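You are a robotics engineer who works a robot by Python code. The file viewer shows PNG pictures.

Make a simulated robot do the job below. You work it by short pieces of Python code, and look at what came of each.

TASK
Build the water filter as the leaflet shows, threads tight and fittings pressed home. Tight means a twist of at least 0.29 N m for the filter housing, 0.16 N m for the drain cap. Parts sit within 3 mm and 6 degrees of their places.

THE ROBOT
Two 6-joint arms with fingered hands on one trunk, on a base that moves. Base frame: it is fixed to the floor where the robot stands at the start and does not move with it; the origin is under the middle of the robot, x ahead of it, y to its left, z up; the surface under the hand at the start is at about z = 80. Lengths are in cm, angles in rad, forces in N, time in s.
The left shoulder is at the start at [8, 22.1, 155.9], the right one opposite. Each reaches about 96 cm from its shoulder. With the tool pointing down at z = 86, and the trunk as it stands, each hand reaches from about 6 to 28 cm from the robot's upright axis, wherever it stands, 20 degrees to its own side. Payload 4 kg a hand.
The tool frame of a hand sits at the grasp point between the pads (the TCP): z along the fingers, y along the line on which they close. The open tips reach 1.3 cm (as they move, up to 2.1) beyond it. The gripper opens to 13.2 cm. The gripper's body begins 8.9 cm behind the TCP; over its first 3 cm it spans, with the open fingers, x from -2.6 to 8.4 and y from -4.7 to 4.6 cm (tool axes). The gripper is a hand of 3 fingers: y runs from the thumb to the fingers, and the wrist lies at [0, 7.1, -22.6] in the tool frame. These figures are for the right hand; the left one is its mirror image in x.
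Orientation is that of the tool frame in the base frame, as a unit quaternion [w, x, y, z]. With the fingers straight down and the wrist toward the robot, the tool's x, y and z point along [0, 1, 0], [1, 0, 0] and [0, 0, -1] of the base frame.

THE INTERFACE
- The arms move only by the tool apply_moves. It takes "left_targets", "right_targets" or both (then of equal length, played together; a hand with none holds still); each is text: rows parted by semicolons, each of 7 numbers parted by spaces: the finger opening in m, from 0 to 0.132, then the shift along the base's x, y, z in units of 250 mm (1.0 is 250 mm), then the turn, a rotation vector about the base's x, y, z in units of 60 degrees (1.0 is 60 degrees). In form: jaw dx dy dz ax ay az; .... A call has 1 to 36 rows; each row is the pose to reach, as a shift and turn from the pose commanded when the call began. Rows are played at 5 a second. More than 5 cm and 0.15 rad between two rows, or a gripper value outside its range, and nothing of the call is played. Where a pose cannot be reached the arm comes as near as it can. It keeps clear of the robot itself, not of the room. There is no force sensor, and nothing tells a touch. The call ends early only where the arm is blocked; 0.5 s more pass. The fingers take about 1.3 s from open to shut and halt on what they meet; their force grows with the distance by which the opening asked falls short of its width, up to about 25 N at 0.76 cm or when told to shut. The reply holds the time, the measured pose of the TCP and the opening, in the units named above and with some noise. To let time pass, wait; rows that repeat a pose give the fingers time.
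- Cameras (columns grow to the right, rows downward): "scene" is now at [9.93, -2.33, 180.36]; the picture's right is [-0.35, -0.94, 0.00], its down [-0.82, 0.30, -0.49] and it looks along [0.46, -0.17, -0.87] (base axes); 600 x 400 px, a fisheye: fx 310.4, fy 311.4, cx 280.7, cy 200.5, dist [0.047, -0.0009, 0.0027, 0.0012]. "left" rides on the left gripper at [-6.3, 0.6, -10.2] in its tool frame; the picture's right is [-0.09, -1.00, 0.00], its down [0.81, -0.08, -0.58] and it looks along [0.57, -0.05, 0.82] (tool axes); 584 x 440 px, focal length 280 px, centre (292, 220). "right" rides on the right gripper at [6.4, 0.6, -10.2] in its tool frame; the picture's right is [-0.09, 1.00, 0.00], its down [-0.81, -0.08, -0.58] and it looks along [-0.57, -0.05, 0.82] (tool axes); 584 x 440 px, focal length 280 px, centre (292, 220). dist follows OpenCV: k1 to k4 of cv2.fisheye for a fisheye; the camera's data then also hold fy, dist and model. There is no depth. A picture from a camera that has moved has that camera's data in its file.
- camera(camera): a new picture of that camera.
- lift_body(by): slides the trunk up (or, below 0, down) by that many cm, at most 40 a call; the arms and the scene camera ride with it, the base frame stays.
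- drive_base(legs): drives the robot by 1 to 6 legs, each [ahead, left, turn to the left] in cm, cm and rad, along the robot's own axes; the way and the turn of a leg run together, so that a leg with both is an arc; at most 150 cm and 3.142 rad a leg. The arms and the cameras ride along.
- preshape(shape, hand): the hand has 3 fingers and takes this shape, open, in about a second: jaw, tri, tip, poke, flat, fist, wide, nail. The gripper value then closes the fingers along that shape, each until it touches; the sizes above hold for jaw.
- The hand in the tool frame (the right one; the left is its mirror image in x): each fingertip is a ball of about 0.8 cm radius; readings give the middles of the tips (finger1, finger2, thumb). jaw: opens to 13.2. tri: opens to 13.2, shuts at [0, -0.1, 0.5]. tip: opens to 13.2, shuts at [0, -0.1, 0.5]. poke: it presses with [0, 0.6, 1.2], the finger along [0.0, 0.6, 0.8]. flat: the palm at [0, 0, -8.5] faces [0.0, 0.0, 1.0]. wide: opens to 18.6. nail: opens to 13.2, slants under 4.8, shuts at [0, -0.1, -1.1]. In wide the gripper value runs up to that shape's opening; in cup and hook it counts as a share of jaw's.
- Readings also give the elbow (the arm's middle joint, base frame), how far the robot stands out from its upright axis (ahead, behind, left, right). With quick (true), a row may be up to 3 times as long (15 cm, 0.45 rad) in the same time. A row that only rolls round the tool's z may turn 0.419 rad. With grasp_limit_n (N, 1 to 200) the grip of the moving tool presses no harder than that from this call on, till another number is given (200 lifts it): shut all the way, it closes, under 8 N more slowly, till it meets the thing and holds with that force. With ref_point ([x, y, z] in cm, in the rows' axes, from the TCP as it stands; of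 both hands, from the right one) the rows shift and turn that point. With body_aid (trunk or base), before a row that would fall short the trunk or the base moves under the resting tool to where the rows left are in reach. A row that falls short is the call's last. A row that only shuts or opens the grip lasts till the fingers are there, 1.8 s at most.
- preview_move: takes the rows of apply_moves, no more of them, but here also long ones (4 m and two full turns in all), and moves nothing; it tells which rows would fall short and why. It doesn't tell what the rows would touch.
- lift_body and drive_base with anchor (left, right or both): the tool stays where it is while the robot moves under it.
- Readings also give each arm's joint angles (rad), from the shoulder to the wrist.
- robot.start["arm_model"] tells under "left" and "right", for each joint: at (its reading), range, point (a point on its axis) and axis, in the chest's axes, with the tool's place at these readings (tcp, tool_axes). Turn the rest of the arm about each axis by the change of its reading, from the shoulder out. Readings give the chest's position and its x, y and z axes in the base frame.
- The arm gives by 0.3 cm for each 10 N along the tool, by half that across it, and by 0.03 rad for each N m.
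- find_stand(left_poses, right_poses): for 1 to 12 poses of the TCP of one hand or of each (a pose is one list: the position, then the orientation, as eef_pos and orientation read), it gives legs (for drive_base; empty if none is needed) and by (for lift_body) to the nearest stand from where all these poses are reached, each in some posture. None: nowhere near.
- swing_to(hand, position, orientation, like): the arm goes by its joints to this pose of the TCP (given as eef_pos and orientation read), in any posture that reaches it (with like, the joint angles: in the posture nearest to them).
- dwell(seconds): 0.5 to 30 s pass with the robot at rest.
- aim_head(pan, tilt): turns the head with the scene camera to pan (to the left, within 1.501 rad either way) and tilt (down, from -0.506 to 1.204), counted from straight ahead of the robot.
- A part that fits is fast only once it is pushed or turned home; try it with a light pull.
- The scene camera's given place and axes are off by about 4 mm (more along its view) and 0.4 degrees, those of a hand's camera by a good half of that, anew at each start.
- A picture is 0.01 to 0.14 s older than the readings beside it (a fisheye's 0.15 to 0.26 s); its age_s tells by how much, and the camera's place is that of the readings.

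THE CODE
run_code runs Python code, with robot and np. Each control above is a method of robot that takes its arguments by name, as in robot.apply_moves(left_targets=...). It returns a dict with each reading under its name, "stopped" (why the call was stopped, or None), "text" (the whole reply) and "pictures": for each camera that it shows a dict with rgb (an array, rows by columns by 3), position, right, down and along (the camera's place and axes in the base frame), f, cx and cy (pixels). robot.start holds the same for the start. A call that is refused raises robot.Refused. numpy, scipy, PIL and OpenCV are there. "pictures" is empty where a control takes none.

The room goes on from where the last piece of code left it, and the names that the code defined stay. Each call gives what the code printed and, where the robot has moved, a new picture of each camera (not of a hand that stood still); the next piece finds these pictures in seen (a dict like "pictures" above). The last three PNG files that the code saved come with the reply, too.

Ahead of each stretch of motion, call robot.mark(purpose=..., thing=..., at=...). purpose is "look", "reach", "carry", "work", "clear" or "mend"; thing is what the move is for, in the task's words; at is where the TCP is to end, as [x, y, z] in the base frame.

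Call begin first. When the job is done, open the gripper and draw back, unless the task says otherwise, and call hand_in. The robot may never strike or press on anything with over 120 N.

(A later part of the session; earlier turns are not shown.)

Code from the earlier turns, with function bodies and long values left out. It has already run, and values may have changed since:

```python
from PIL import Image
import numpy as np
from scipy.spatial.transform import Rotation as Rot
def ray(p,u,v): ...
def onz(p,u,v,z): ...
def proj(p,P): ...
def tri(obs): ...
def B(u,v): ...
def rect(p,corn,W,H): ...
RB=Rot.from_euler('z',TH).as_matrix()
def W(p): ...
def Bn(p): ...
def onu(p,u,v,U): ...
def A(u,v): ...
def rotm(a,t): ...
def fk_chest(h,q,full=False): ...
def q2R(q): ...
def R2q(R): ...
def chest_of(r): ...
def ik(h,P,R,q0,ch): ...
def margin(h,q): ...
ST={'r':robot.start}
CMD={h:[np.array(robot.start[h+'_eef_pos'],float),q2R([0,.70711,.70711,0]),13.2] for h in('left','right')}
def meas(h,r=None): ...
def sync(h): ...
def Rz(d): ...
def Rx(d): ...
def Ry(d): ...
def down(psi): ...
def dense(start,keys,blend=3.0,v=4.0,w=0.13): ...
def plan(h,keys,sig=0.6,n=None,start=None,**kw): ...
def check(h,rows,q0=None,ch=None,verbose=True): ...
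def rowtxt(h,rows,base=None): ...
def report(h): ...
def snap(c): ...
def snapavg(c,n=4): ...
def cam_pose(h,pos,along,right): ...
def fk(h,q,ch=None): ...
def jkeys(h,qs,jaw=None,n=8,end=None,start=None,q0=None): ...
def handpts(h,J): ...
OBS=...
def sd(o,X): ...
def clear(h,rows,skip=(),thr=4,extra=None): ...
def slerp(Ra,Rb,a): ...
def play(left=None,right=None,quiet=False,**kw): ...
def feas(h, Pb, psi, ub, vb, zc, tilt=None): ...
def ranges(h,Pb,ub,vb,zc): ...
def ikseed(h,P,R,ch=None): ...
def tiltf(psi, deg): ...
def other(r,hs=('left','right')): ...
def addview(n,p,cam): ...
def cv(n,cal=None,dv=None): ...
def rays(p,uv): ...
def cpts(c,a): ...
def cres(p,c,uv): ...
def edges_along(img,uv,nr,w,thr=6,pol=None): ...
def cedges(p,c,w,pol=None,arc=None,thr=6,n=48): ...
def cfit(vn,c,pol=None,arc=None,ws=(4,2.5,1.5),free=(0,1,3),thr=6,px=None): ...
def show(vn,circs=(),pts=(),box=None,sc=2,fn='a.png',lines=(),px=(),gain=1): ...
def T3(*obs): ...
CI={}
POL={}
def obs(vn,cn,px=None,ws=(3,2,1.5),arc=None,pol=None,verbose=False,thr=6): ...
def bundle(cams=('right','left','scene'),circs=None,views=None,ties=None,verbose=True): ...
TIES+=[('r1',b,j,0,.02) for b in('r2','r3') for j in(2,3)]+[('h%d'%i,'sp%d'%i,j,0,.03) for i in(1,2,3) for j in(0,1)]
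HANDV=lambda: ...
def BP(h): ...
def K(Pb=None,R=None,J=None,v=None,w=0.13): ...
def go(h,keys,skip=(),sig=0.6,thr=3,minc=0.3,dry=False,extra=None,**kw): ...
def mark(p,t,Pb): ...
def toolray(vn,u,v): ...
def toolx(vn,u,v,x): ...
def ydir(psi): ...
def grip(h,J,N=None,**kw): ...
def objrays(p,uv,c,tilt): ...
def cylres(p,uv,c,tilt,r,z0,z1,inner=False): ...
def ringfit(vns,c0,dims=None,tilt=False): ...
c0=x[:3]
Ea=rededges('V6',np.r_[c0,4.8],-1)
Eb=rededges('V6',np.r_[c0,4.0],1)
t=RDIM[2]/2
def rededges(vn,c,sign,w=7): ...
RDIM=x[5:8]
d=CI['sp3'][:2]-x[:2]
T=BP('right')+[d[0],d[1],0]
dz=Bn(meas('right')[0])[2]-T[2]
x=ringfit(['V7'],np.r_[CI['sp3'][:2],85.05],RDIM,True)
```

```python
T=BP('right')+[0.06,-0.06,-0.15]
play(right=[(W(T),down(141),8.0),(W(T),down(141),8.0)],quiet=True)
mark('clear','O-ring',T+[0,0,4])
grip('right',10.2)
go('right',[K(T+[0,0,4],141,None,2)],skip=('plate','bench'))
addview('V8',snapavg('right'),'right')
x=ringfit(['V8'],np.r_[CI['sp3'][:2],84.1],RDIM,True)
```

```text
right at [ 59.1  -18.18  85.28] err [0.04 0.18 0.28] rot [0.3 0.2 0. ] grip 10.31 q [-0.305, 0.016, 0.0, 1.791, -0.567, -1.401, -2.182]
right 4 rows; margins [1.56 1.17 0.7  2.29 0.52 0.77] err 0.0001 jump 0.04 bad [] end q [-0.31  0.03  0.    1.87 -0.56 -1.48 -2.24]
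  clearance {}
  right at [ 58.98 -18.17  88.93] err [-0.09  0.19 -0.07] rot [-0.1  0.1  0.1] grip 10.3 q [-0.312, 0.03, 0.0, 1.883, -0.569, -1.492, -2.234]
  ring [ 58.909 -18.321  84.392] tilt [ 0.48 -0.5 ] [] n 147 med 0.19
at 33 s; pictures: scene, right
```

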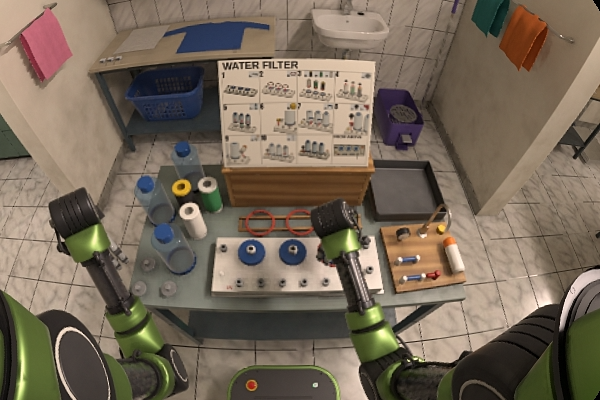

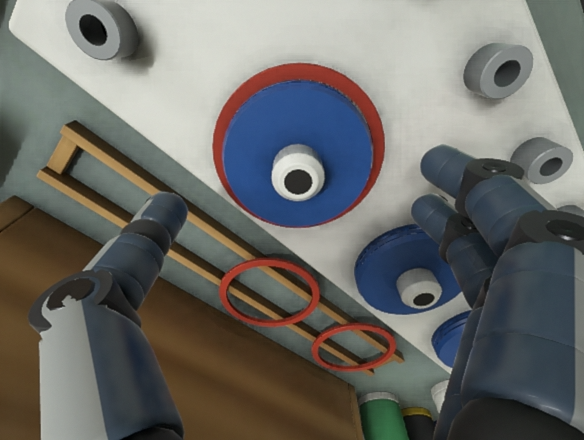

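```python
def adjust(h,a=.7):
    P,R=meas(h);CMD[h][0]=CMD[h][0]+a*(P-CMD[h][0])
OBS['plate']=('box',(46.5,-32,80),(64.3,16.5,84))
for i in(1,2,3):OBS['head%d'%i]=('cyl',*CI['sp%d'%i][:2],4,84,85.6);OBS['spig%d'%i]=('cyl',*CI['sp%d'%i][:2],1.3,84,87.3)
def ring_fetch(i):
    c=CI['r%d'%i];G=np.array([c[0],c[1],81.95])-0.25*ydir(141);h=CI['sp%d'%i];adjust('right')
    mark('reach','O-ring',G);S=BP('right')
    if not go('right',[K(S+[1.5,1,1.5],141,10.2),K(G+[-1,-1,8],141,10.2),K(G+[0,0,4],141,10.2,2.5),K(G,141,10.2,1.3)],skip=('plate','bench')):return
    addview('Vg%d'%i,snapavg('right'),'right');x=ringfit(['Vg%d'%i],CI['r%d'%i][:3],RDIM)
    if np.linalg.norm(x[:2]-Bn(meas('right')[0])[:2])>.55:print('off');return
    grip('right',8.0,N=7)
    mark('carry','O-ring',[h[0],h[1],85.4])
    go('right',[K(G+[0,0,3],141,None,1.5),K(G+[-1,0.3,7],141,None,3),K([h[0]+2,h[1]-.5,90],141),K([h[0],h[1],88.2],141,None,2)],skip=('plate','bench'))
    vn='Vh%d'%i;addview(vn,snapavg('right'),'right')
    s=obs(vn,'sp%d'%i,ws=(6,2,1.5),verbose=True)
    x=ringfit([vn],Bn(meas('right')[0])+[0,0,-.2],RDIM)
    return s[:2]-x[:2]
d=ring_fetch(2);print(d)
```

```text
right 11 rows; margins [1.47 1.21 0.71 2.23 0.49 0.76] err 0.0001 jump 0.13 bad [] end q [-0.4   0.43  0.    1.13 -0.63 -1.25 -1.96]
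  clearance {'head3': (2.9, 0, 0), 'spig2': (2.7, 2, 4), 'head2': (1.8, 8, 1), 'chest': (2.3, 7, 9), 'chesttop': (2.6, 6, 14)}
  right at [71.16 -9.38 81.84] err [-0.09  0.05 -0.11] rot [-0.1  0.1  0.1] grip 10.3 q [-0.4, 0.414, 0.0, 1.159, -0.637, -1.26, -1.965]
  ring [71.204 -9.434 81.615] tilt [-0.  0.] [] n 171 med 0.57
  right at [71.16 -9.4  81.88] err [-0.09  0.03 -0.07] rot [-0.1  0.1  0.1] grip 8.83 q [-0.4, 0.414, 0.0, 1.161, -0.637, -1.26, -1.967]
right 9 rows; margins [1.3  1.31 0.87 2.21 0.42 0.93] err 0.0001 jump 0.12 bad [] end q [-0.57  0.16  0.    1.69 -0.65 -1.59 -2.  ]
  clearance {'chest': (2.9, 1, 10), 'head2': (1.4, 8, 8), 'chesttop': (2.7, 2, 14), 'spig2': (1.0, 5, 0)}
  right at [59.1  -6.21 88.12] err [ 0.12  0.12 -0.08] rot [-0.1 -0.1  0.1] grip 8.81 q [-0.576, 0.154, 0.0, 1.709, -0.658, -1.595, -2.0]
Vh2 sp2 [59.06 -6.51 87.19  0.68] 48 0.09
  ring [59.12  -6.443 88.018] tilt [-0. -0.] [] n 162 med 0.45
[-0.058 -0.069]
at 39 s; pictures: scene, right
```

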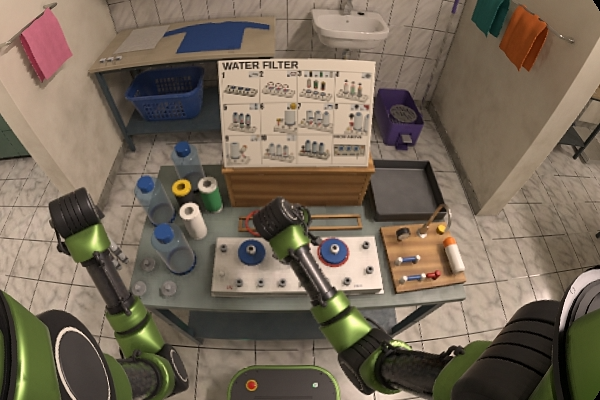

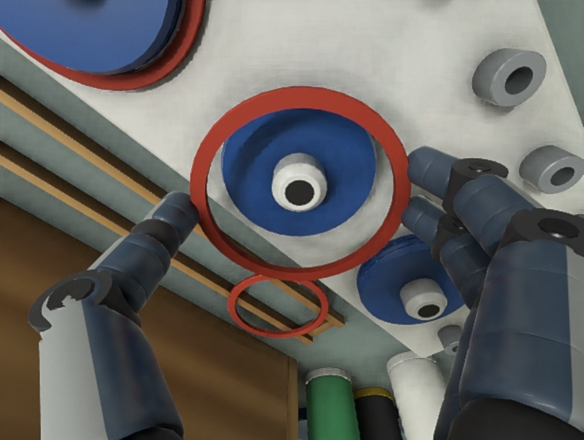

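```python
x=ringfit(['Vh2'],np.array([59.12,-6.44,88.0]),RDIM,True);x=ringfit(['Vh2'],x[:3],RDIM,False)
s=cfit('Vh2',CI['sp2'],pol=(1,1,1))[0];d=s[:2]-x[:2]+[.04,-.04];print(d)
def ring_lower(i,d):
    T=BP('right')+[d[0],d[1],0]
    go('right',[K([T[0],T[1],86.6],141,None,1.5),K([T[0],T[1],85.4],141,None,.6)],skip=('plate','bench','head%d'%i))
    vn='Vl%d'%i;addview(vn,snapavg('right'),'right')
    x=ringfit([vn],np.r_[CI['sp%d'%i][:2],85.2],RDIM,True);print(cfit(vn,CI['sp%d'%i],pol=(1,1,1))[0])
ring_lower(2,d)
```

```text
ring [59.122 -6.44  88.015] tilt [ 0.08 -0.44] [] n 178 med 0.34
  ring [59.123 -6.449 88.028] tilt [ 0. -0.] [] n 179 med 0.45
[-0.021 -0.103]
right 5 rows; margins [1.3  1.3  0.88 2.21 0.43 1.01] err 0.0001 jump 0.02 bad [] end q [-0.57  0.15  0.    1.63 -0.65 -1.53 -1.95]
  clearance {'spig2': (2.7, 4, 8)}
  right at [59.15 -6.43 85.52] err [0.19 0.   0.12] rot [-0.1  0.1  0.1] grip 8.81 q [-0.572, 0.143, 0.0, 1.641, -0.656, -1.532, -1.955]
  ring [59.072 -6.378 85.287] tilt [-0.16 -0.28] [] n 182 med 0.22
[59.034 -6.339 87.191  0.682]
at 40 s; pictures: scene, right
```

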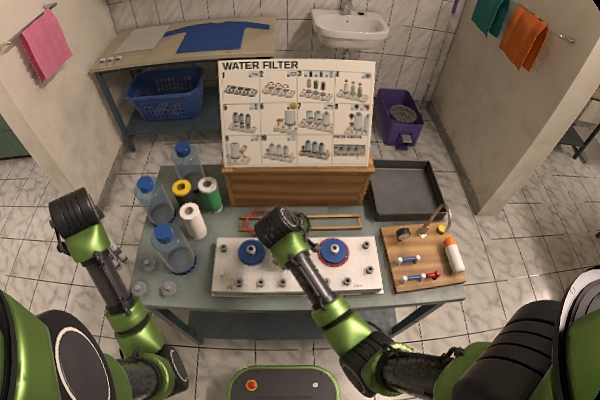

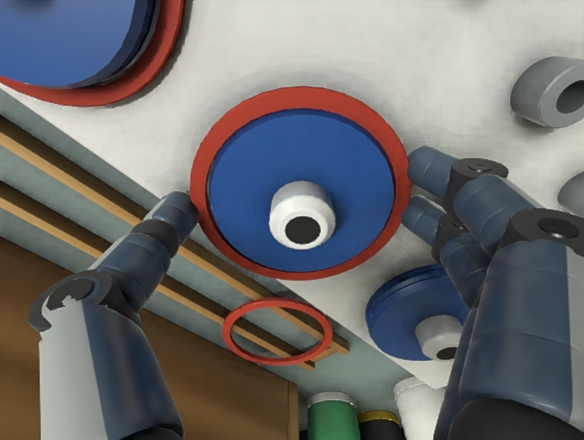

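```python
mark('clear','O-ring',BP('right')+[0,0,4])
grip('right',10.2)
addview('Vr2',snapavg('right'),'right');ringfit(['Vr2'],np.r_[CI['sp2'][:2],84.4],RDIM,True)
def ring_fetch(i,dry=False):
    c=CI['r%d'%i];G=np.array([c[0],c[1],81.95])-0.25*ydir(141);h=CI['sp%d'%i]
    mark('reach','O-ring',G);S=BP('right')
    if not go('right',[K(S+[0,0,4.5],141,10.2,2.5),K(G+[-3,-2,8.5],141,10.2),K(G+[0,0,4],141,10.2,2.5),K(G,141,10.2,1.3)],skip=('plate','bench'),minc=0):return
    addview('Vg%d'%i,snapavg('right'),'right');x=ringfit(['Vg%d'%i],CI['r%d'%i][:3],RDIM)
    if np.linalg.norm(x[:2]-Bn(meas('right')[0])[:2])>.55:print('off');return
    grip('right',8.0,N=7)
    mark('carry','O-ring',[h[0],h[1],85.4])
    go('right',[K(G+[0,0,3],141,None,1.5),K(G+[-1,0.3,7],141,None,3),K([h[0]+2,h[1]-.5,90],141),K([h[0],h[1],88.2],141,None,2)],skip=('plate','bench'))
    vn='Vh%d'%i;addview(vn,snapavg('right'),'right')
    s=obs(vn,'sp%d'%i,ws=(6,2,1.5),verbose=True)
    x=ringfit([vn],Bn(meas('right')[0])+[0,0,-.2],RDIM,True);x=ringfit([vn],x[:3],RDIM)
    return s[:2]-x[:2]
d=ring_fetch(1);print(d)
```

```text
right at [59.14 -6.43 85.54] err [ 0.18 -0.    0.14] rot [-0.1  0.1  0.1] grip 10.16 q [-0.572, 0.143, 0.0, 1.641, -0.656, -1.532, -1.955]
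  ring [59.053 -6.375 84.555] tilt [-0.21 -0.27] [] n 115 med 0.17
right 13 rows; margins [1.27 1.3  0.69 2.16 0.4  0.99] err 0.0001 jump 0.15 bad [] end q [-0.6   0.67  0.    0.72 -0.7  -1.25 -1.68]
  clearance {'head2': (1.1, 0, 8), 'spig1': (2.2, 4, 4), 'head1': (1.4, 7, 0), 'chest': (2.4, 12, 9), 'chesttop': (2.6, 9, 14)}
  right at [71.33  3.77 81.95] err [0.09 0.18 0.  ] rot [-0.1  0.1  0. ] grip 10.16 q [-0.606, 0.654, 0.0, 0.763, -0.703, -1.267, -1.695]
  ring [71.127  3.666 81.564] tilt [ 0. -0.] [] n 182 med 0.22
  right at [71.31  3.76 81.95] err [0.07 0.17 0.  ] rot [-0.1  0.1  0.1] grip 9.03 q [-0.606, 0.654, 0.0, 0.764, -0.703, -1.265, -1.695]
right 9 rows; margins [1.1  1.5  0.71 2.16 0.36 1.15] err 0.0001 jump 0.15 bad [] end q [-0.77  0.36  0.    1.41 -0.69 -1.65 -1.8 ]
  clearance {'chest': (2.9, 1, 10), 'head1': (1.4, 8, 8), 'chesttop': (2.7, 2, 14), 'spig1': (1.0, 5, 0)}
  right at [59.09  5.53 88.41] err [ 0.07 -0.16  0.21] rot [-0.2  0.   0.1] grip 8.73 q [-0.773, 0.353, 0.0, 1.438, -0.698, -1.658, -1.806]
Vh1 sp1 [59.02  5.67 87.19  0.68] 48 0.09
  ring [58.843  5.512 88.076] tilt [-0.29  0.14] [] n 162 med 0.38
  ring [58.842  5.516 88.063] tilt [-0.  0.] [] n 181 med 0.36
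[0.18  0.157]
at 48 s; pictures: scene, right
```

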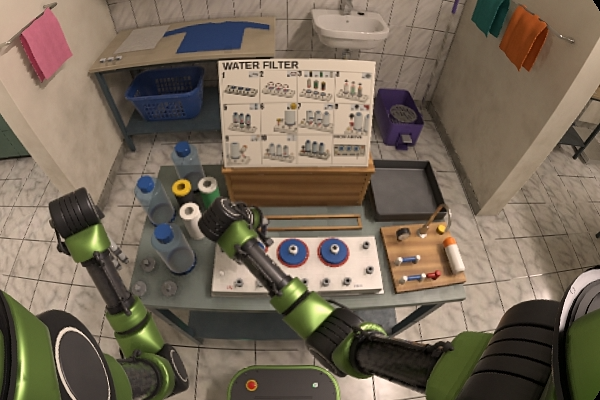

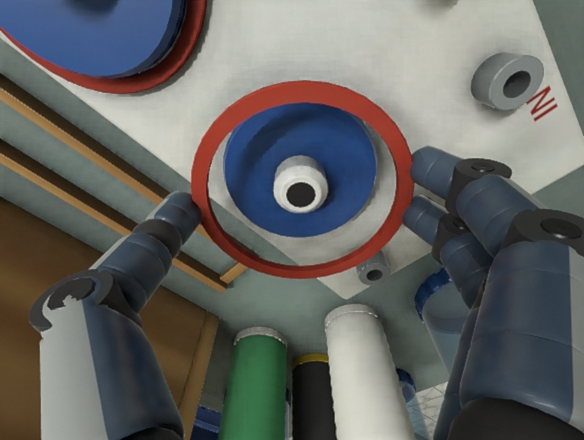

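```python
ring_lower(1,d*0.8)
```

```text
right 5 rows; margins [1.1  1.52 1.16 2.17 0.37 1.21] err 0.0001 jump 0.04 bad [] end q [-0.77  0.36  0.    1.33 -0.69 -1.58 -1.75]
  clearance {'spig1': (2.7, 4, 8)}
  right at [59.28  5.84 85.49] err [0.12 0.02 0.09] rot [-0.1  0.1  0. ] grip 8.72 q [-0.773, 0.36, 0.0, 1.344, -0.693, -1.593, -1.751]
  ring [59.074  5.735 85.241] tilt [-1.23  0.79] [] n 182 med 0.21
[59.041  5.607 87.194  0.678]
at 49 s; pictures: scene, right
```

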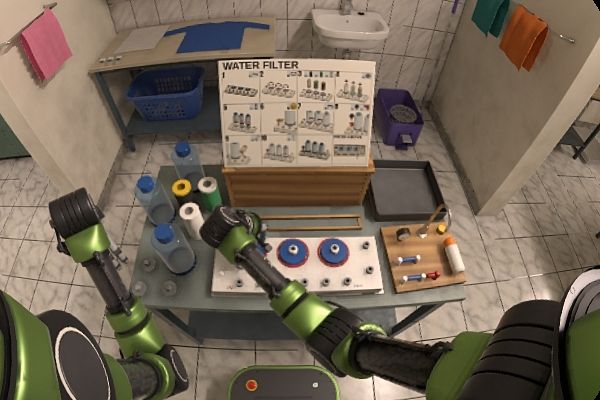

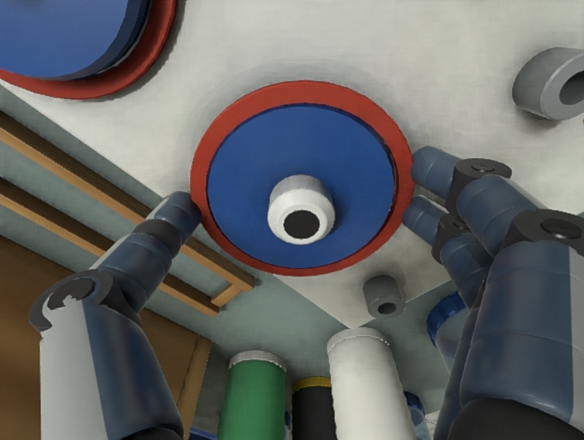

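```python
T=BP('right')+[-.02,-.09,-.05]
mark('clear','O-ring',T+[-2,0,14])
play(right=[(W(T),down(141),8.0),(W(T),down(141),10.2)],quiet=True)
go('right',[K(T+[0,0,4],141,None,2.5),K(T+[-3,-1,15],141,None)],skip=('plate','bench'),minc=0)
addview('V9',snapavg('right'),'right')
x=ringfit(['V9'],np.r_[CI['sp1'][:2],84.4],RDIM,True)
show('V9',box=(150,0,584,440),sc=2.5)
```

```text
right 7 rows; margins [1.07 1.51 0.81 2.11 0.07 0.98] err 0.0001 jump 0.10 bad [] end q [-0.79  0.38  0.    1.75 -0.75 -1.93 -2.02]
  clearance {'head1': (1.1, 0, 0)}
  right at [ 56.18   4.75 100.43] err [0.03 0.02 0.08] rot [-0.1 -0.1  0.1] grip 10.08 q [-0.803, 0.375, 0.0, 1.768, -0.759, -1.941, -2.026]
  ring [59.121  5.791 84.494] tilt [0.11 0.05] [] n 182 med 0.17
at 52 s; pictures: scene, right, a.png
```

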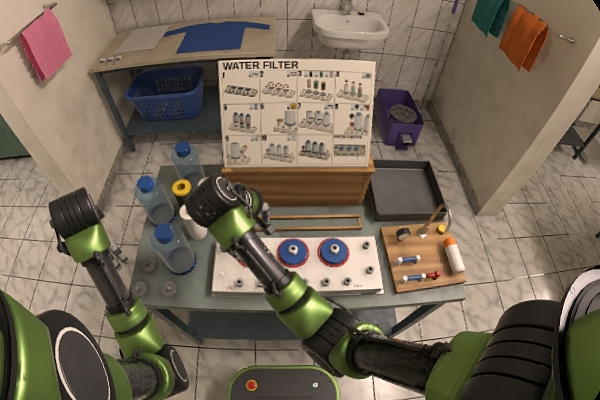

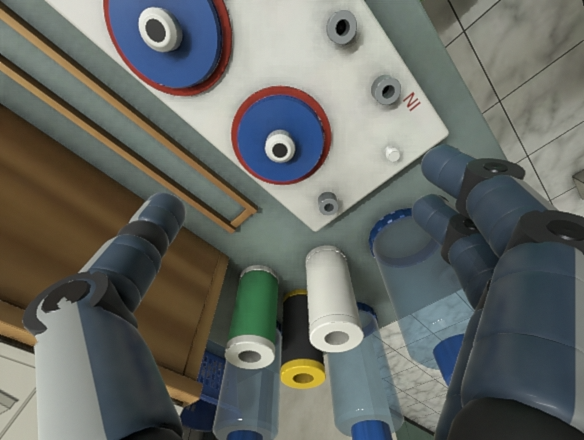

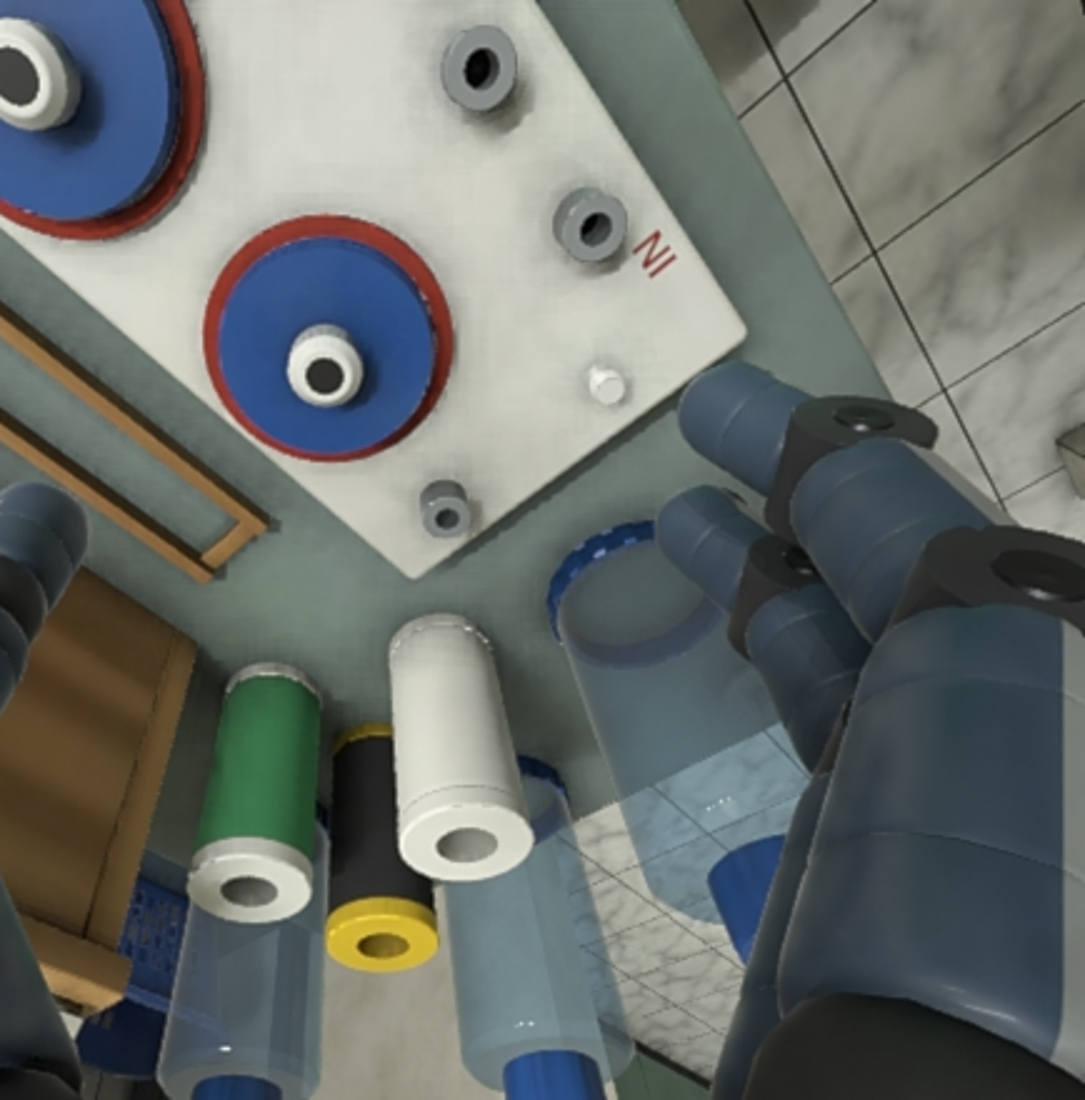

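```python
for n,a,b in(('cw',(336.5,337.5),(281,317)),('cg',(249.5,356),(298,362)),('cb',(302.5,377.5),(343,340))):
    X,e=T3(('V9',*a),('VL2',*b));print(n,X,e);CI[n]=np.r_[X,1.35];POL[n]=(1,1,1)
    obs('V9',n,a,verbose=True);obs('VL2',n,b,verbose=True);obs('VL1',n,verbose=True)
CI['p1'][:3]=[49.5,8.7,85.76];CI['pBL'][:3]=[60.7,13.7,85.76]
for cn,px in(('sp1',None),('sp2',None),('p1',(387,92)),('p2',(342,26)),('pBL',(328.5,207))):obs('V9',cn,px,verbose=True)
obs('Vh1','p1',(515,84),verbose=True);obs('Vh1','pBL',(374,273),verbose=True);obs('Vl1','pBL',(386,310),verbose=True);obs('Vl1','sp1');obs('Vl2','sp2')
obs('Vh2','p3',(519,80),verbose=True);obs('Vh2','p2',(560,173),verbose=True);obs('Vh2','sp1',verbose=True);obs('V6','p5',(511,80),verbose=True);obs('V6','p4',(552,170),verbose=True)
obs('VL2','sp1',(146,294),verbose=True);obs('VL2','pBL',(192,271),verbose=True);obs('VL1','sp1',(143,294),verbose=True)
TIES+=[('cw',b,j,0,.03) for b in('cg','cb') for j in(2,3)]
bundle(cams=('right','left'),views=HANDV())
show('VL2',[CI[k] for k in('cw','cg','cb','sp1','pBL')],box=(120,20,460,440),sc=3,gain=1.3)
```

```text
cw [68.357 24.087 92.72 ] [array([ 0.6, -1.2]), array([0.5, 1.1])]
V9 cw [68.61 24.27 92.72  1.38] 48 0.1
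VL2 cw [68.18 24.15 92.72  1.34] 48 0.1
VL1 cw [68.3  24.18 92.72  1.34] 48 0.12
cg [78.29  19.827 92.71 ] [array([ 0.6, -1.4]), array([0.4, 1.2])]
V9 cg [78.65 20.   92.71  1.37] 48 0.08
VL2 cg [78.01 19.85 92.71  1.33] 48 0.11
VL1 cg [78.12 19.85 92.71  1.34] 48 0.1
cb [77.16  27.967 92.787] [array([ 0.6, -1.6]), array([0.6, 1.5])]
V9 cb [77.58 28.36 92.79  1.36] 48 0.11
VL2 cb [77.02 28.22 92.79  1.34] 48 0.13
VL1 cb [77.15 28.23 92.79  1.34] 48 0.1
V9 sp1 [59.11  5.74 87.19  0.66] 48 0.06
V9 sp2 [59.09 -6.36 87.19  0.68] 48 0.09
V9 p1 [49.52  8.81 85.76  0.51] 48 0.12
V9 p2 [49.5   2.74 85.76  0.5 ] 48 0.15
V9 pBL [60.33 14.13 85.76  0.5 ] 48 0.08
Vh1 p1 [49.46  8.73 85.76  0.52] 48 0.11
Vh1 pBL [60.25 14.03 85.76  0.51] 48 0.06
Vl1 pBL [60.28 13.96 85.76  0.51] 48 0.09
Vh2 p3 [49.5  -3.45 85.76  0.52] 48 0.1
Vh2 p2 [49.52  2.6  85.76  0.52] 48 0.09
Vh2 sp1 [59.11  5.6  87.19  0.67] 48 0.08
V6 p5 [ 49.43 -15.29  85.76   0.52] 48 0.09
V6 p4 [49.45 -9.28 85.76  0.52] 48 0.1
VL2 sp1 [58.75  5.99 87.19  0.63] 48 0.14
VL2 pBL [60.06 14.19 85.76  0.46] 48 0.1
VL1 sp1 [58.85  6.01 87.19  0.63] 48 0.14
right [-0.28 -0.07 -0.03] [-0.2   0.08  0.04] sd [0.04 0.1  0.14] [0.07 0.07 0.08]
left [-0.03  0.05 -0.04] [-0.08  0.01 -0.26] sd [0.13 0.13 0.19] [0.14 0.15 0.13]
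  cb [77.46 28.12 92.67  1.36] sd [0.1  0.09 0.17] 3
  cg [78.39 19.73 92.68  1.35] sd [0.09 0.07 0.17] 3
  cw [68.49 24.02 92.67  1.36] sd [0.07 0.07 0.17] 3
  p1 [49.53  8.73 85.75  0.52] sd [0.05 0.05 0.17] 2
  p2 [49.51  2.7  85.75  0.51] sd [0.04 0.04 0.17] 3
  p3 [49.49 -3.31 85.75  0.51] sd [0.04 0.04 0.17] 2
  p4 [49.49 -9.3  85.76  0.51] sd [0.04 0.04 0.17] 2
  p5 [ 49.46 -15.29  85.75   0.51] sd [0.04 0.05 0.17] 3
  p6 [ 49.44 -21.28  85.75   0.5 ] sd [0.05 0.05 0.17] 2
  pBL [60.28 13.99 85.75  0.5 ] sd [0.05 0.05 0.17] 4
  pBR [ 60.63 -28.34  85.75   0.51] sd [0.05 0.04 0.17] 3
  pFR [ 52.61 -28.3   85.75   0.5 ] sd [0.05 0.05 0.17] 2
  r1 [71.07  3.73 81.58  4.77] sd [0.04 0.04 0.17] 2
  r2 [71.06 -9.29 81.58  4.77] sd [0.04 0.04 0.17] 2
  r3 [ 71.07 -22.28  81.59   4.77] sd [0.05 0.04 0.17] 4
  sp1 [59.05  5.68 87.17  0.67] sd [0.04 0.04 0.17] 9
  sp2 [59.01 -6.35 87.17  0.67] sd [0.03 0.03 0.17] 7
  sp3 [ 58.96 -18.33  87.17   0.66] sd [0.04 0.04 0.17] 4
worst [(0.3, ('V2', 'r1')), (0.27, ('R0', 'r3')), (0.2, ('R0', 'r1')), (0.19, ('V9', 'p2'))]
at 52 s; pictures: a.png
```

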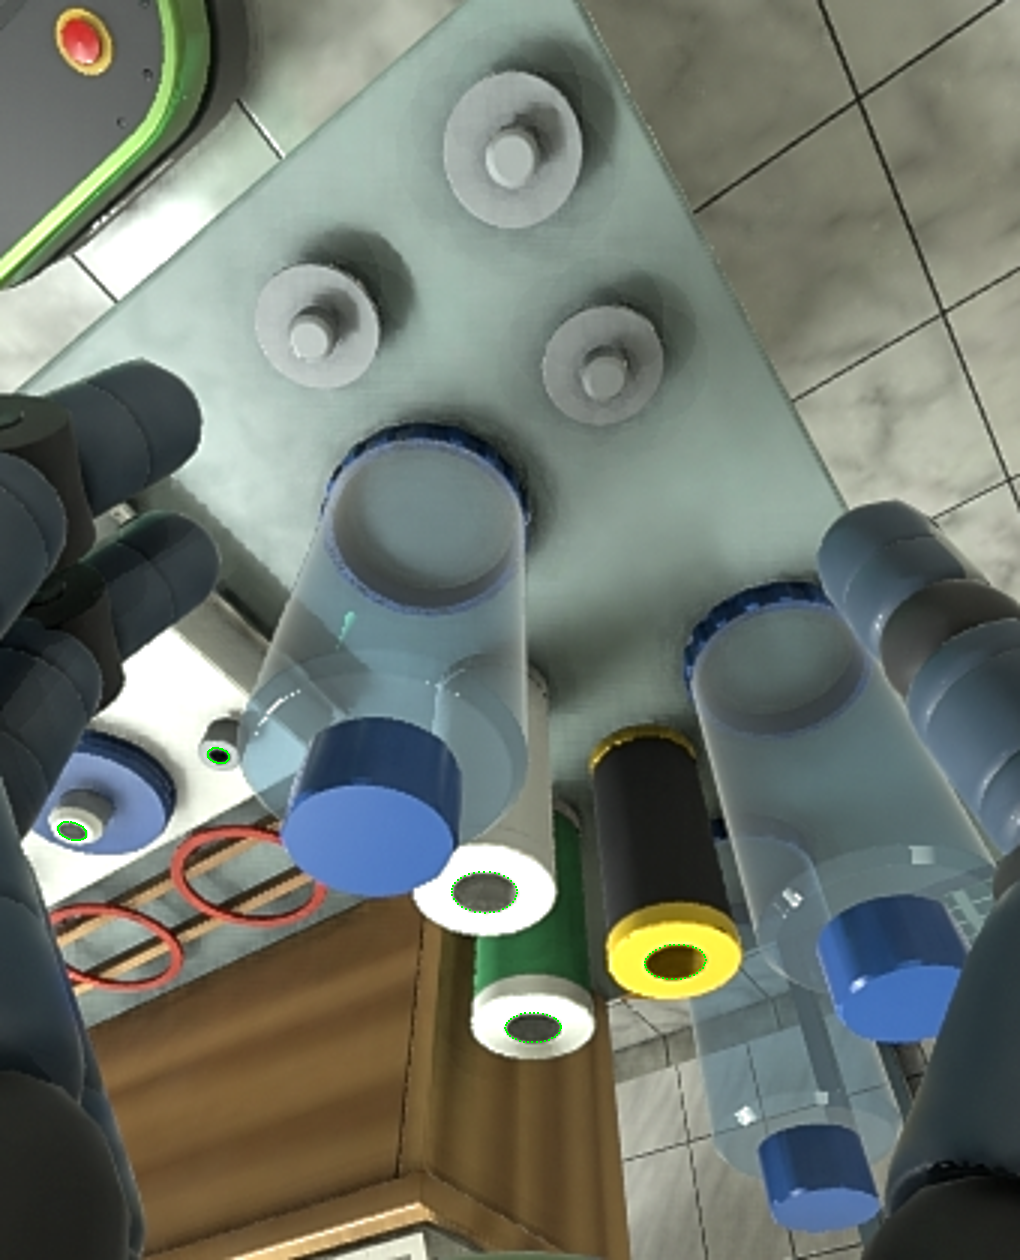

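```python
for n,a,b in(('k1',(243.3,300.3),(162,232)),('k2',(420,352),(144,184)),('k3',(394,418),(182,148))):
    print(n,T3(('VL2',*a),('S2',*b)))
CI['k1']=np.array([58,27.4,99,2.3]);POL['k1']=None
for vn,px in(('VL2',(243.3,300.3)),):print(cfit(vn,CI['k1'],px=px,ws=(5,3,2))[::2])
for n,px in(('b1',(262.5,196)),('b2',(383.5,240))):print(n,onz(cv('VL2'),*px,81))
for n,c in(('white','cw'),('green','cg'),('black','cb')):OBS[n]=('cyl',*CI[c][:2],3.05,80,92.7)
for n,(u,v) in(('hs1',(57.8,27.6)),('hs2',(75,37.6)),('hs3',(89.5,28.8))):OBS[n]=('cyl',u,v,4.6,80,97);OBS[n+'k']=('cyl',u,v,2.4,80,99.7)
OBS['tap']=('cyl',65,-51,5,80,101)
adjust('right');sync('left')
c=CI['cw']
rR=go('right',[K([54,-22,101],138,9),K([50,-50,103],110,6)],dry=True)
rL=go('left',[K([60,31,105],-135,8),K([c[0],c[1],102],-140,8),K([c[0],c[1],97],-140,8,2.5)],dry=True)
go('left',[K([60,31,105],-135,8),K([c[0],c[1],102],-140,8),K([c[0],c[1],90.5],-140,8,2.5)],dry=True,thr=4);
```

```text
k1 (array([58.132, 27.787, 98.686]), [array([-0.3, -0.4]), array([-0. , -0.2])])
k2 (array([74.372, 37.24 , 98.599]), [array([-2.2, -1.6]), array([-0.5, -0.6])])
k3 (array([89.058, 28.185, 98.088]), [array([-2.3, -2. ]), array([-0.7, -0.8])])
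(array([57.937, 27.96 , 99.   ,  2.372]), np.float64(0.1968874122764658))
b1 [58.132 27.932 81.   ]
b2 [74.813 38.334 81.   ]
right 16 rows; margins [1.09 1.16 0.25 2.11 0.07 0.35] err 0.0000 jump 0.11 bad [] end q [ 0.52  0.13  0.    2.2  -0.43 -1.75 -2.66]
  clearance {}
left 10 rows; margins [1.42 1.23 0.24 2.44 0.25 0.14] err 0.0000 jump 0.10 bad [] end q [ 0.02  0.29  0.    1.78 -0.42 -1.51 -2.55]
  clearance {'hs1k': (2.8, 5, 4)}
left 13 rows; margins [1.42 1.23 0.24 2.43 0.25 0.14] err 0.0000 jump 0.09 bad [] end q [ 0.02  0.24  0.    1.66 -0.43 -1.35 -2.48]
  clearance {'hs1k': (1.9, 12, 15), 'hs1': (2.5, 12, 15), 'white': (0.9, 12, 8), 'black': (1.1, 12, 9)}
at 52 s; pictures: none, as the robot has not moved
```

```python
for n,(u,v) in(('hs1',(58.1,27.9)),('hs2',(74.8,38.2)),('hs3',(89.5,28.6))):OBS[n]=('cyl',u,v,4.6,80,96.5);OBS[n+'k']=('cyl',u,v,2.45,80,99.2)
mark('reach','white cartridge',[c[0],c[1],90.5])
play(left=rL,right=rR)
addview('B1',snapavg('right'),'right');addview('C1',snapavg('left'),'left')
for n in('cw','cg','cb'):obs('C1',n,ws=(7,3,1.5),verbose=True)
show('B1',sc=2.6,gain=1.2)
```

```text
left at [68.39 23.84 97.2 ] err [-0.1  -0.18  0.2 ] rot [ 0.3 -0.1  0.2] grip 8.22 q [0.016, 0.279, 0.0, 1.81, -0.426, -1.517, -2.553]
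  right at [ 50.12 -49.96 102.96] err [ 0.12  0.04 -0.04] rot [ 0.   0.3 -0.1] grip 6.02 q [0.524, 0.127, 0.0, 2.218, -0.431, -1.756, -2.662]
C1 cw [68.56 24.22 92.67  1.38] 48 0.12
C1 cg [78.44 19.94 92.68  1.38] 48 0.12
C1 cb [77.52 28.33 92.67  1.38] 27 0.15
at 57 s; pictures: scene, right, left, a.png
```

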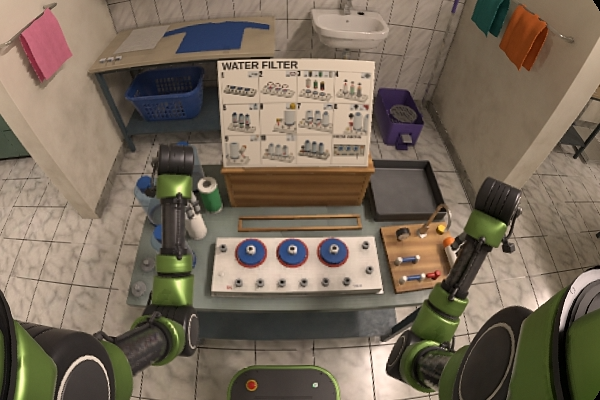

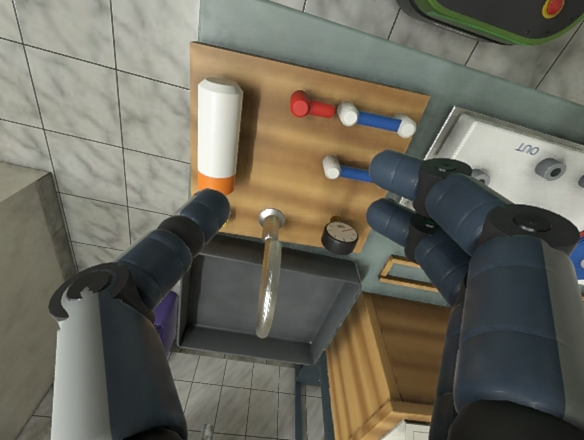

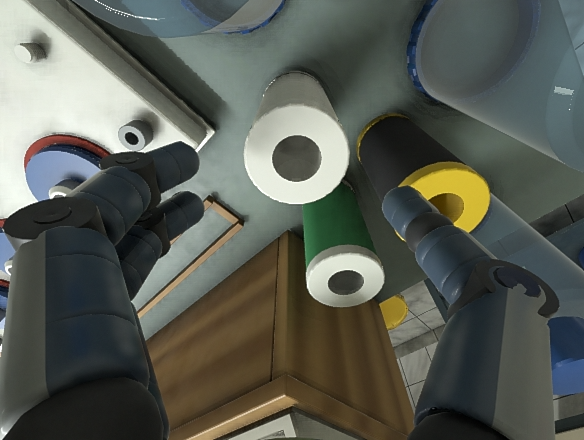

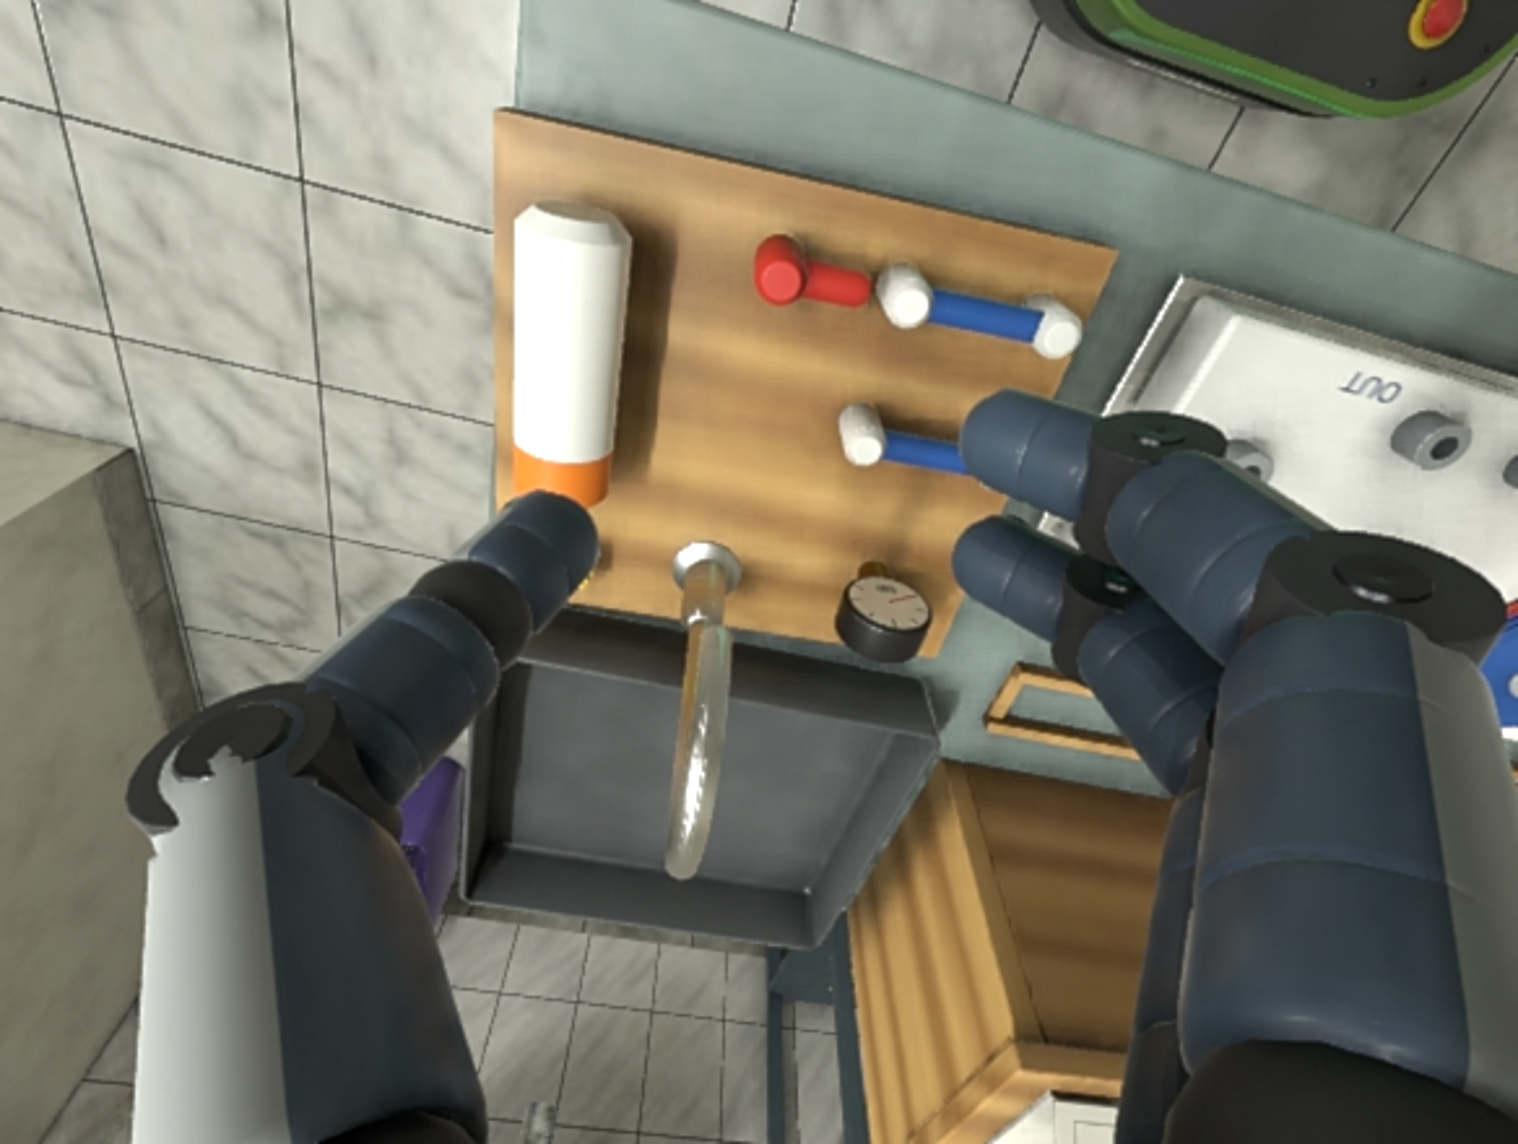

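```python
obs('C1','pBL',(131,139),verbose=True)
bundle(cams=('right','left'),views=HANDV(),verbose=['cw','cg','cb'])
adjust('left');c=CI['cw'];G=np.array([c[0],c[1],90.6])-0.1*ydir(-140)
go('left',[K(G,-140,8,2)],skip=('white',))
addview('C2',snapavg('left'),'left')
grip('left',4.5,N=15);print(ST['r']['left_fingertips'])
addview('C3',snapavg('left'),'left')
h=CI['sp1'];mark('carry','white cartridge',[h[0],h[1],96.1])
OBS.pop('white')
def held(r,z0,z1,n=6): return np.array([(0,0,z,r) for z in np.linspace(z0,z1,n)])
go('left',[K(G+[0,0,4],-140,None,2),K([67,19,99.5],-140),K([62,9,99.7],-140),K([h[0],h[1],99.5],-140,None,2.5)],extra=held(3,0,7.6),skip=('bench',),minc=0)
addview('C4',snapavg('left'),'left')
```

```text
C1 pBL [60.37 14.21 85.75  0.5 ] 48 0.11
right [-0.29 -0.08 -0.  ] [-0.19  0.09  0.02] sd [0.04 0.1  0.14] [0.07 0.07 0.07]
left [-0.21  0.1   0.  ] [-0.04  0.11 -0.31] sd [0.1  0.11 0.15] [0.11 0.12 0.11]
  cb [77.41 28.1  92.66  1.37] sd [0.08 0.07 0.17] 4
  cg [78.34 19.72 92.67  1.37] sd [0.07 0.06 0.17] 4
  cw [68.45 23.99 92.66  1.37] sd [0.06 0.06 0.17] 4
worst [(0.29, ('V2', 'r1')), (0.27, ('R0', 'r3')), (0.2, ('R0', 'r1')), (0.19, ('V9', 'p2'))]
left 6 rows; margins [1.85 1.39 0.78 2.43 0.51 0.46] err 0.0001 jump 0.04 bad [] end q [ 0.02  0.24  0.    1.66 -0.43 -1.35 -2.48]
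  clearance {'black': (1.0, 5, 9), 'hs1': (2.6, 5, 6), 'hs1k': (1.9, 5, 15)}
  left at [68.56 23.93 90.35] err [ 0.03 -0.12 -0.25] rot [0.4 0.  0.2] grip 8.22 q [0.016, 0.227, 0.0, 1.681, -0.436, -1.351, -2.478]
  left at [68.54 23.92 90.34] err [ 0.01 -0.13 -0.26] rot [ 0.3 -0.1  0.2] grip 5.12 q [0.016, 0.225, 0.0, 1.682, -0.436, -1.351, -2.478]
[[-1.23, 3.33, 0.5], [1.2, 3.37, 0.54], [0.05, -3.39, 0.4]]
left 11 rows; margins [1.42 1.34 0.56 2.21 0.2  0.49] err 0.0002 jump 0.08 bad [] end q [-0.44  0.19  0.    2.   -0.65 -1.81 -2.28]
  clearance {'hs1': (2.7, 0, 6), 'black': (2.3, 0, 9), 'hs1k': (2.2, 0, 15), 'spig1': (1.6, 10, 24)}
  left at [59.14  5.44 99.36] err [ 0.09 -0.24 -0.14] rot [ 0.4 -0.1  0.2] grip 5.11 q [-0.454, 0.185, 0.0, 2.014, -0.658, -1.815, -2.272]
at 62 s; pictures: scene, left
```

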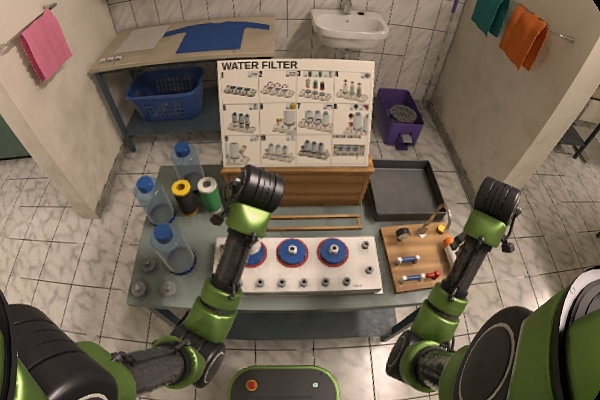

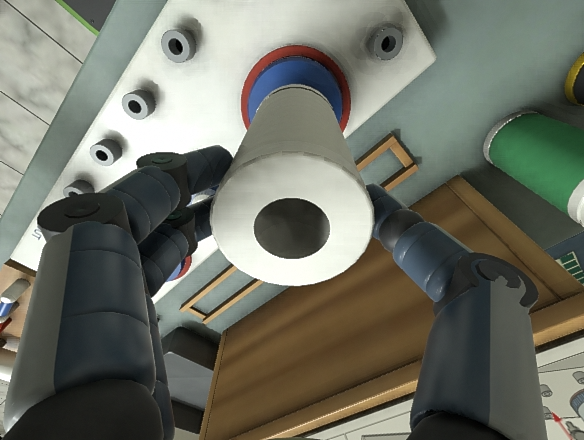

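```python
for n in('p1','p2','p3','pBL'):obs('C4',n,ws=(6,2,1.5),verbose=True)
bundle(cams=('right','left'),views=HANDV(),verbose=['sp1'])
def camang(vn,c):
    d=cv(vn)['position']-c[:3];return np.degrees(np.arctan2(d[1],d[0]))
def cartfit(vn,top0,rb=2.95,H=12.6,pol=(1,1,1)):
    t,E,r=cfit(vn,np.r_[top0,1.37],pol=pol,ws=(8,3,1.5),free=(0,1,2))
    a=camang(vn,t);b,E2,r2=cfit(vn,np.r_[t[:2],t[2]-H,rb],arc=(a-55,a+55),ws=(4,2,1.5),free=(0,1))
    print(vn,'top',np.round(t,2),len(E),round(r,2),'foot',np.round(b,2),len(E2),round(r2,2));return t,b,E2
print(cfit('C1',np.r_[CI['cw'][:3],3],arc=(-120,60),ws=(4,2))[::2])
t,b,E=cartfit('C2',CI['cw'][:3]);t3,b3,E3=cartfit('C3',CI['cw'][:3])
t4,b4,E4=cartfit('C4',Bn(meas('left')[0])+[0,0,2.3])
a=show('C3',[t3,b3],px=[E3],box=(200,40,390,300),sc=3.5,fn=None);b_=show('C4',[t4,b4],px=[E4],box=(200,40,390,300),sc=3.5,fn=None)
def side(*ims,fn='a.png'):
    im=Image.new('RGB',(sum(i.width for i in ims),max(i.height for i in ims)));x=0
    for i in ims:im.paste(i,(x,0));x+=i.width
    im.save(fn)
side(a,b_)
```

```text
C4 p1 [49.54  8.72 85.74  0.52] 0 9
reject C4 p1 [49.54  8.72 85.74  0.52] 0 9
C4 p2 [49.71  2.64 85.74  0.51] 48 0.11
C4 p3 [49.68 -3.36 85.74  0.5 ] 48 0.1
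C4 pBL [60.45 13.88 85.74  0.51] 48 0.12
right [-0.3  -0.08  0.  ] [-0.21  0.1  -0.02] sd [0.04 0.1  0.14] [0.06 0.06 0.07]
left [-0.24  0.06 -0.07] [ 0.01  0.15 -0.41] sd [0.08 0.11 0.14] [0.1  0.11 0.09]
  sp1 [59.05  5.67 87.15  0.67] sd [0.04 0.04 0.16] 9
worst [(0.29, ('V2', 'r1')), (0.27, ('R0', 'r3')), (0.2, ('V9', 'p2')), (0.2, ('V2', 'r2'))]
(array([68.427, 24.007, 92.646,  2.956]), np.float64(0.16968849480045847))
C2 top [68.31 24.04 92.63  1.37] 48 0.16 foot [68.38 23.98 80.03  2.95] 31 0.24
C3 top [68.08 23.91 92.75  1.37] 48 0.23 foot [68.4  23.99 80.15  2.95] 33 0.24
C4 top [ 58.85   5.45 101.77   1.37] 48 0.21 foot [59.12  5.55 89.17  2.95] 41 0.21
at 62 s; pictures: a.png
```

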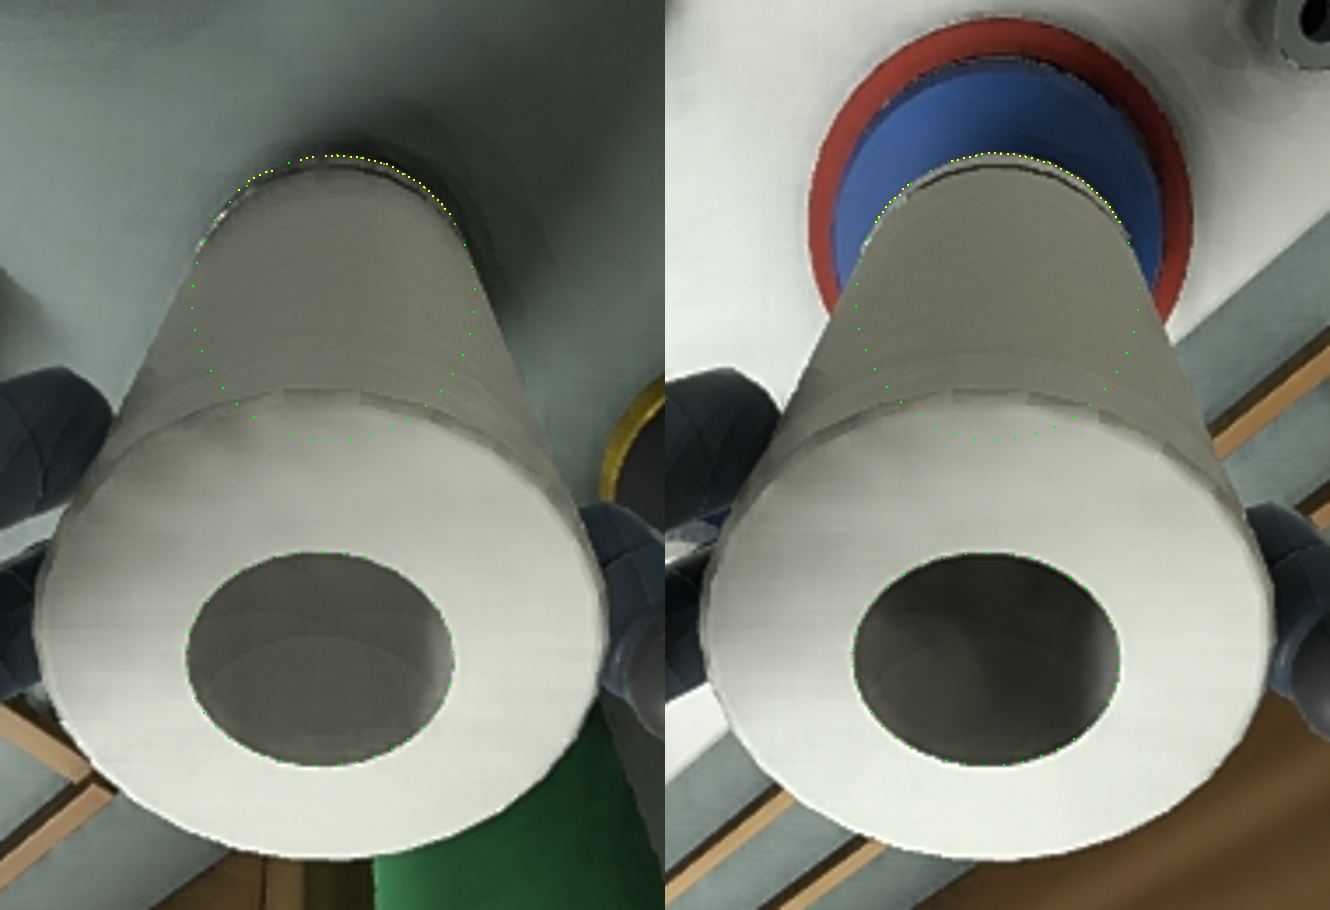

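```python
def align(h,pt,target,axis=(0,0,1),yaw=0):
    """bench-frame TCP pose that takes the held thing's point to target with its axis upright"""
    a=np.array(axis,float);a/=np.linalg.norm(a);rv=np.cross(a,[0,0,1.]);D=Rz(yaw)@Rot.from_rotvec(rv).as_matrix()
    Pm=Bn(meas(h)[0]);Pn=np.asarray(target,float)+D@(Pm-np.asarray(pt[:3],float))
    return BP(h)+(Pn-Pm),RB@D@RB.T@CMD[h][1]
h=CI['sp1'];ax=t4[:3]-b4[:3]-[-.05,.04,0]
P,R=align('left',b4,[h[0],h[1],85.55],ax)
go('left',[K(P+[0,0,2.3],R,None,1.2),K(P+[0,0,.8],R,None,.6),K(P+[0,0,-.3],R,None,.5)],skip=('bench',))
addview('C5',snapavg('left'),'left');t5,b5,E=cartfit('C5',[h[0],h[1],98.2])
```

```text
left 8 rows; margins [1.43 1.3  0.57 2.22 0.2  0.73] err 0.0002 jump 0.02 bad [] end q [-0.43  0.15  0.    1.93 -0.61 -1.73 -2.22]
  clearance {}
  left at [59.09  5.78 95.85] err [-0.06 -0.12  0.27] rot [ 0.2 -0.4  0.2] grip 5.11 q [-0.438, 0.145, 0.0, 1.951, -0.625, -1.733, -2.218]
C5 top [58.98  5.74 98.15  1.37] 48 0.13 foot [59.04  5.71 85.55  2.95] 43 0.26
at 64 s; pictures: scene, left
```

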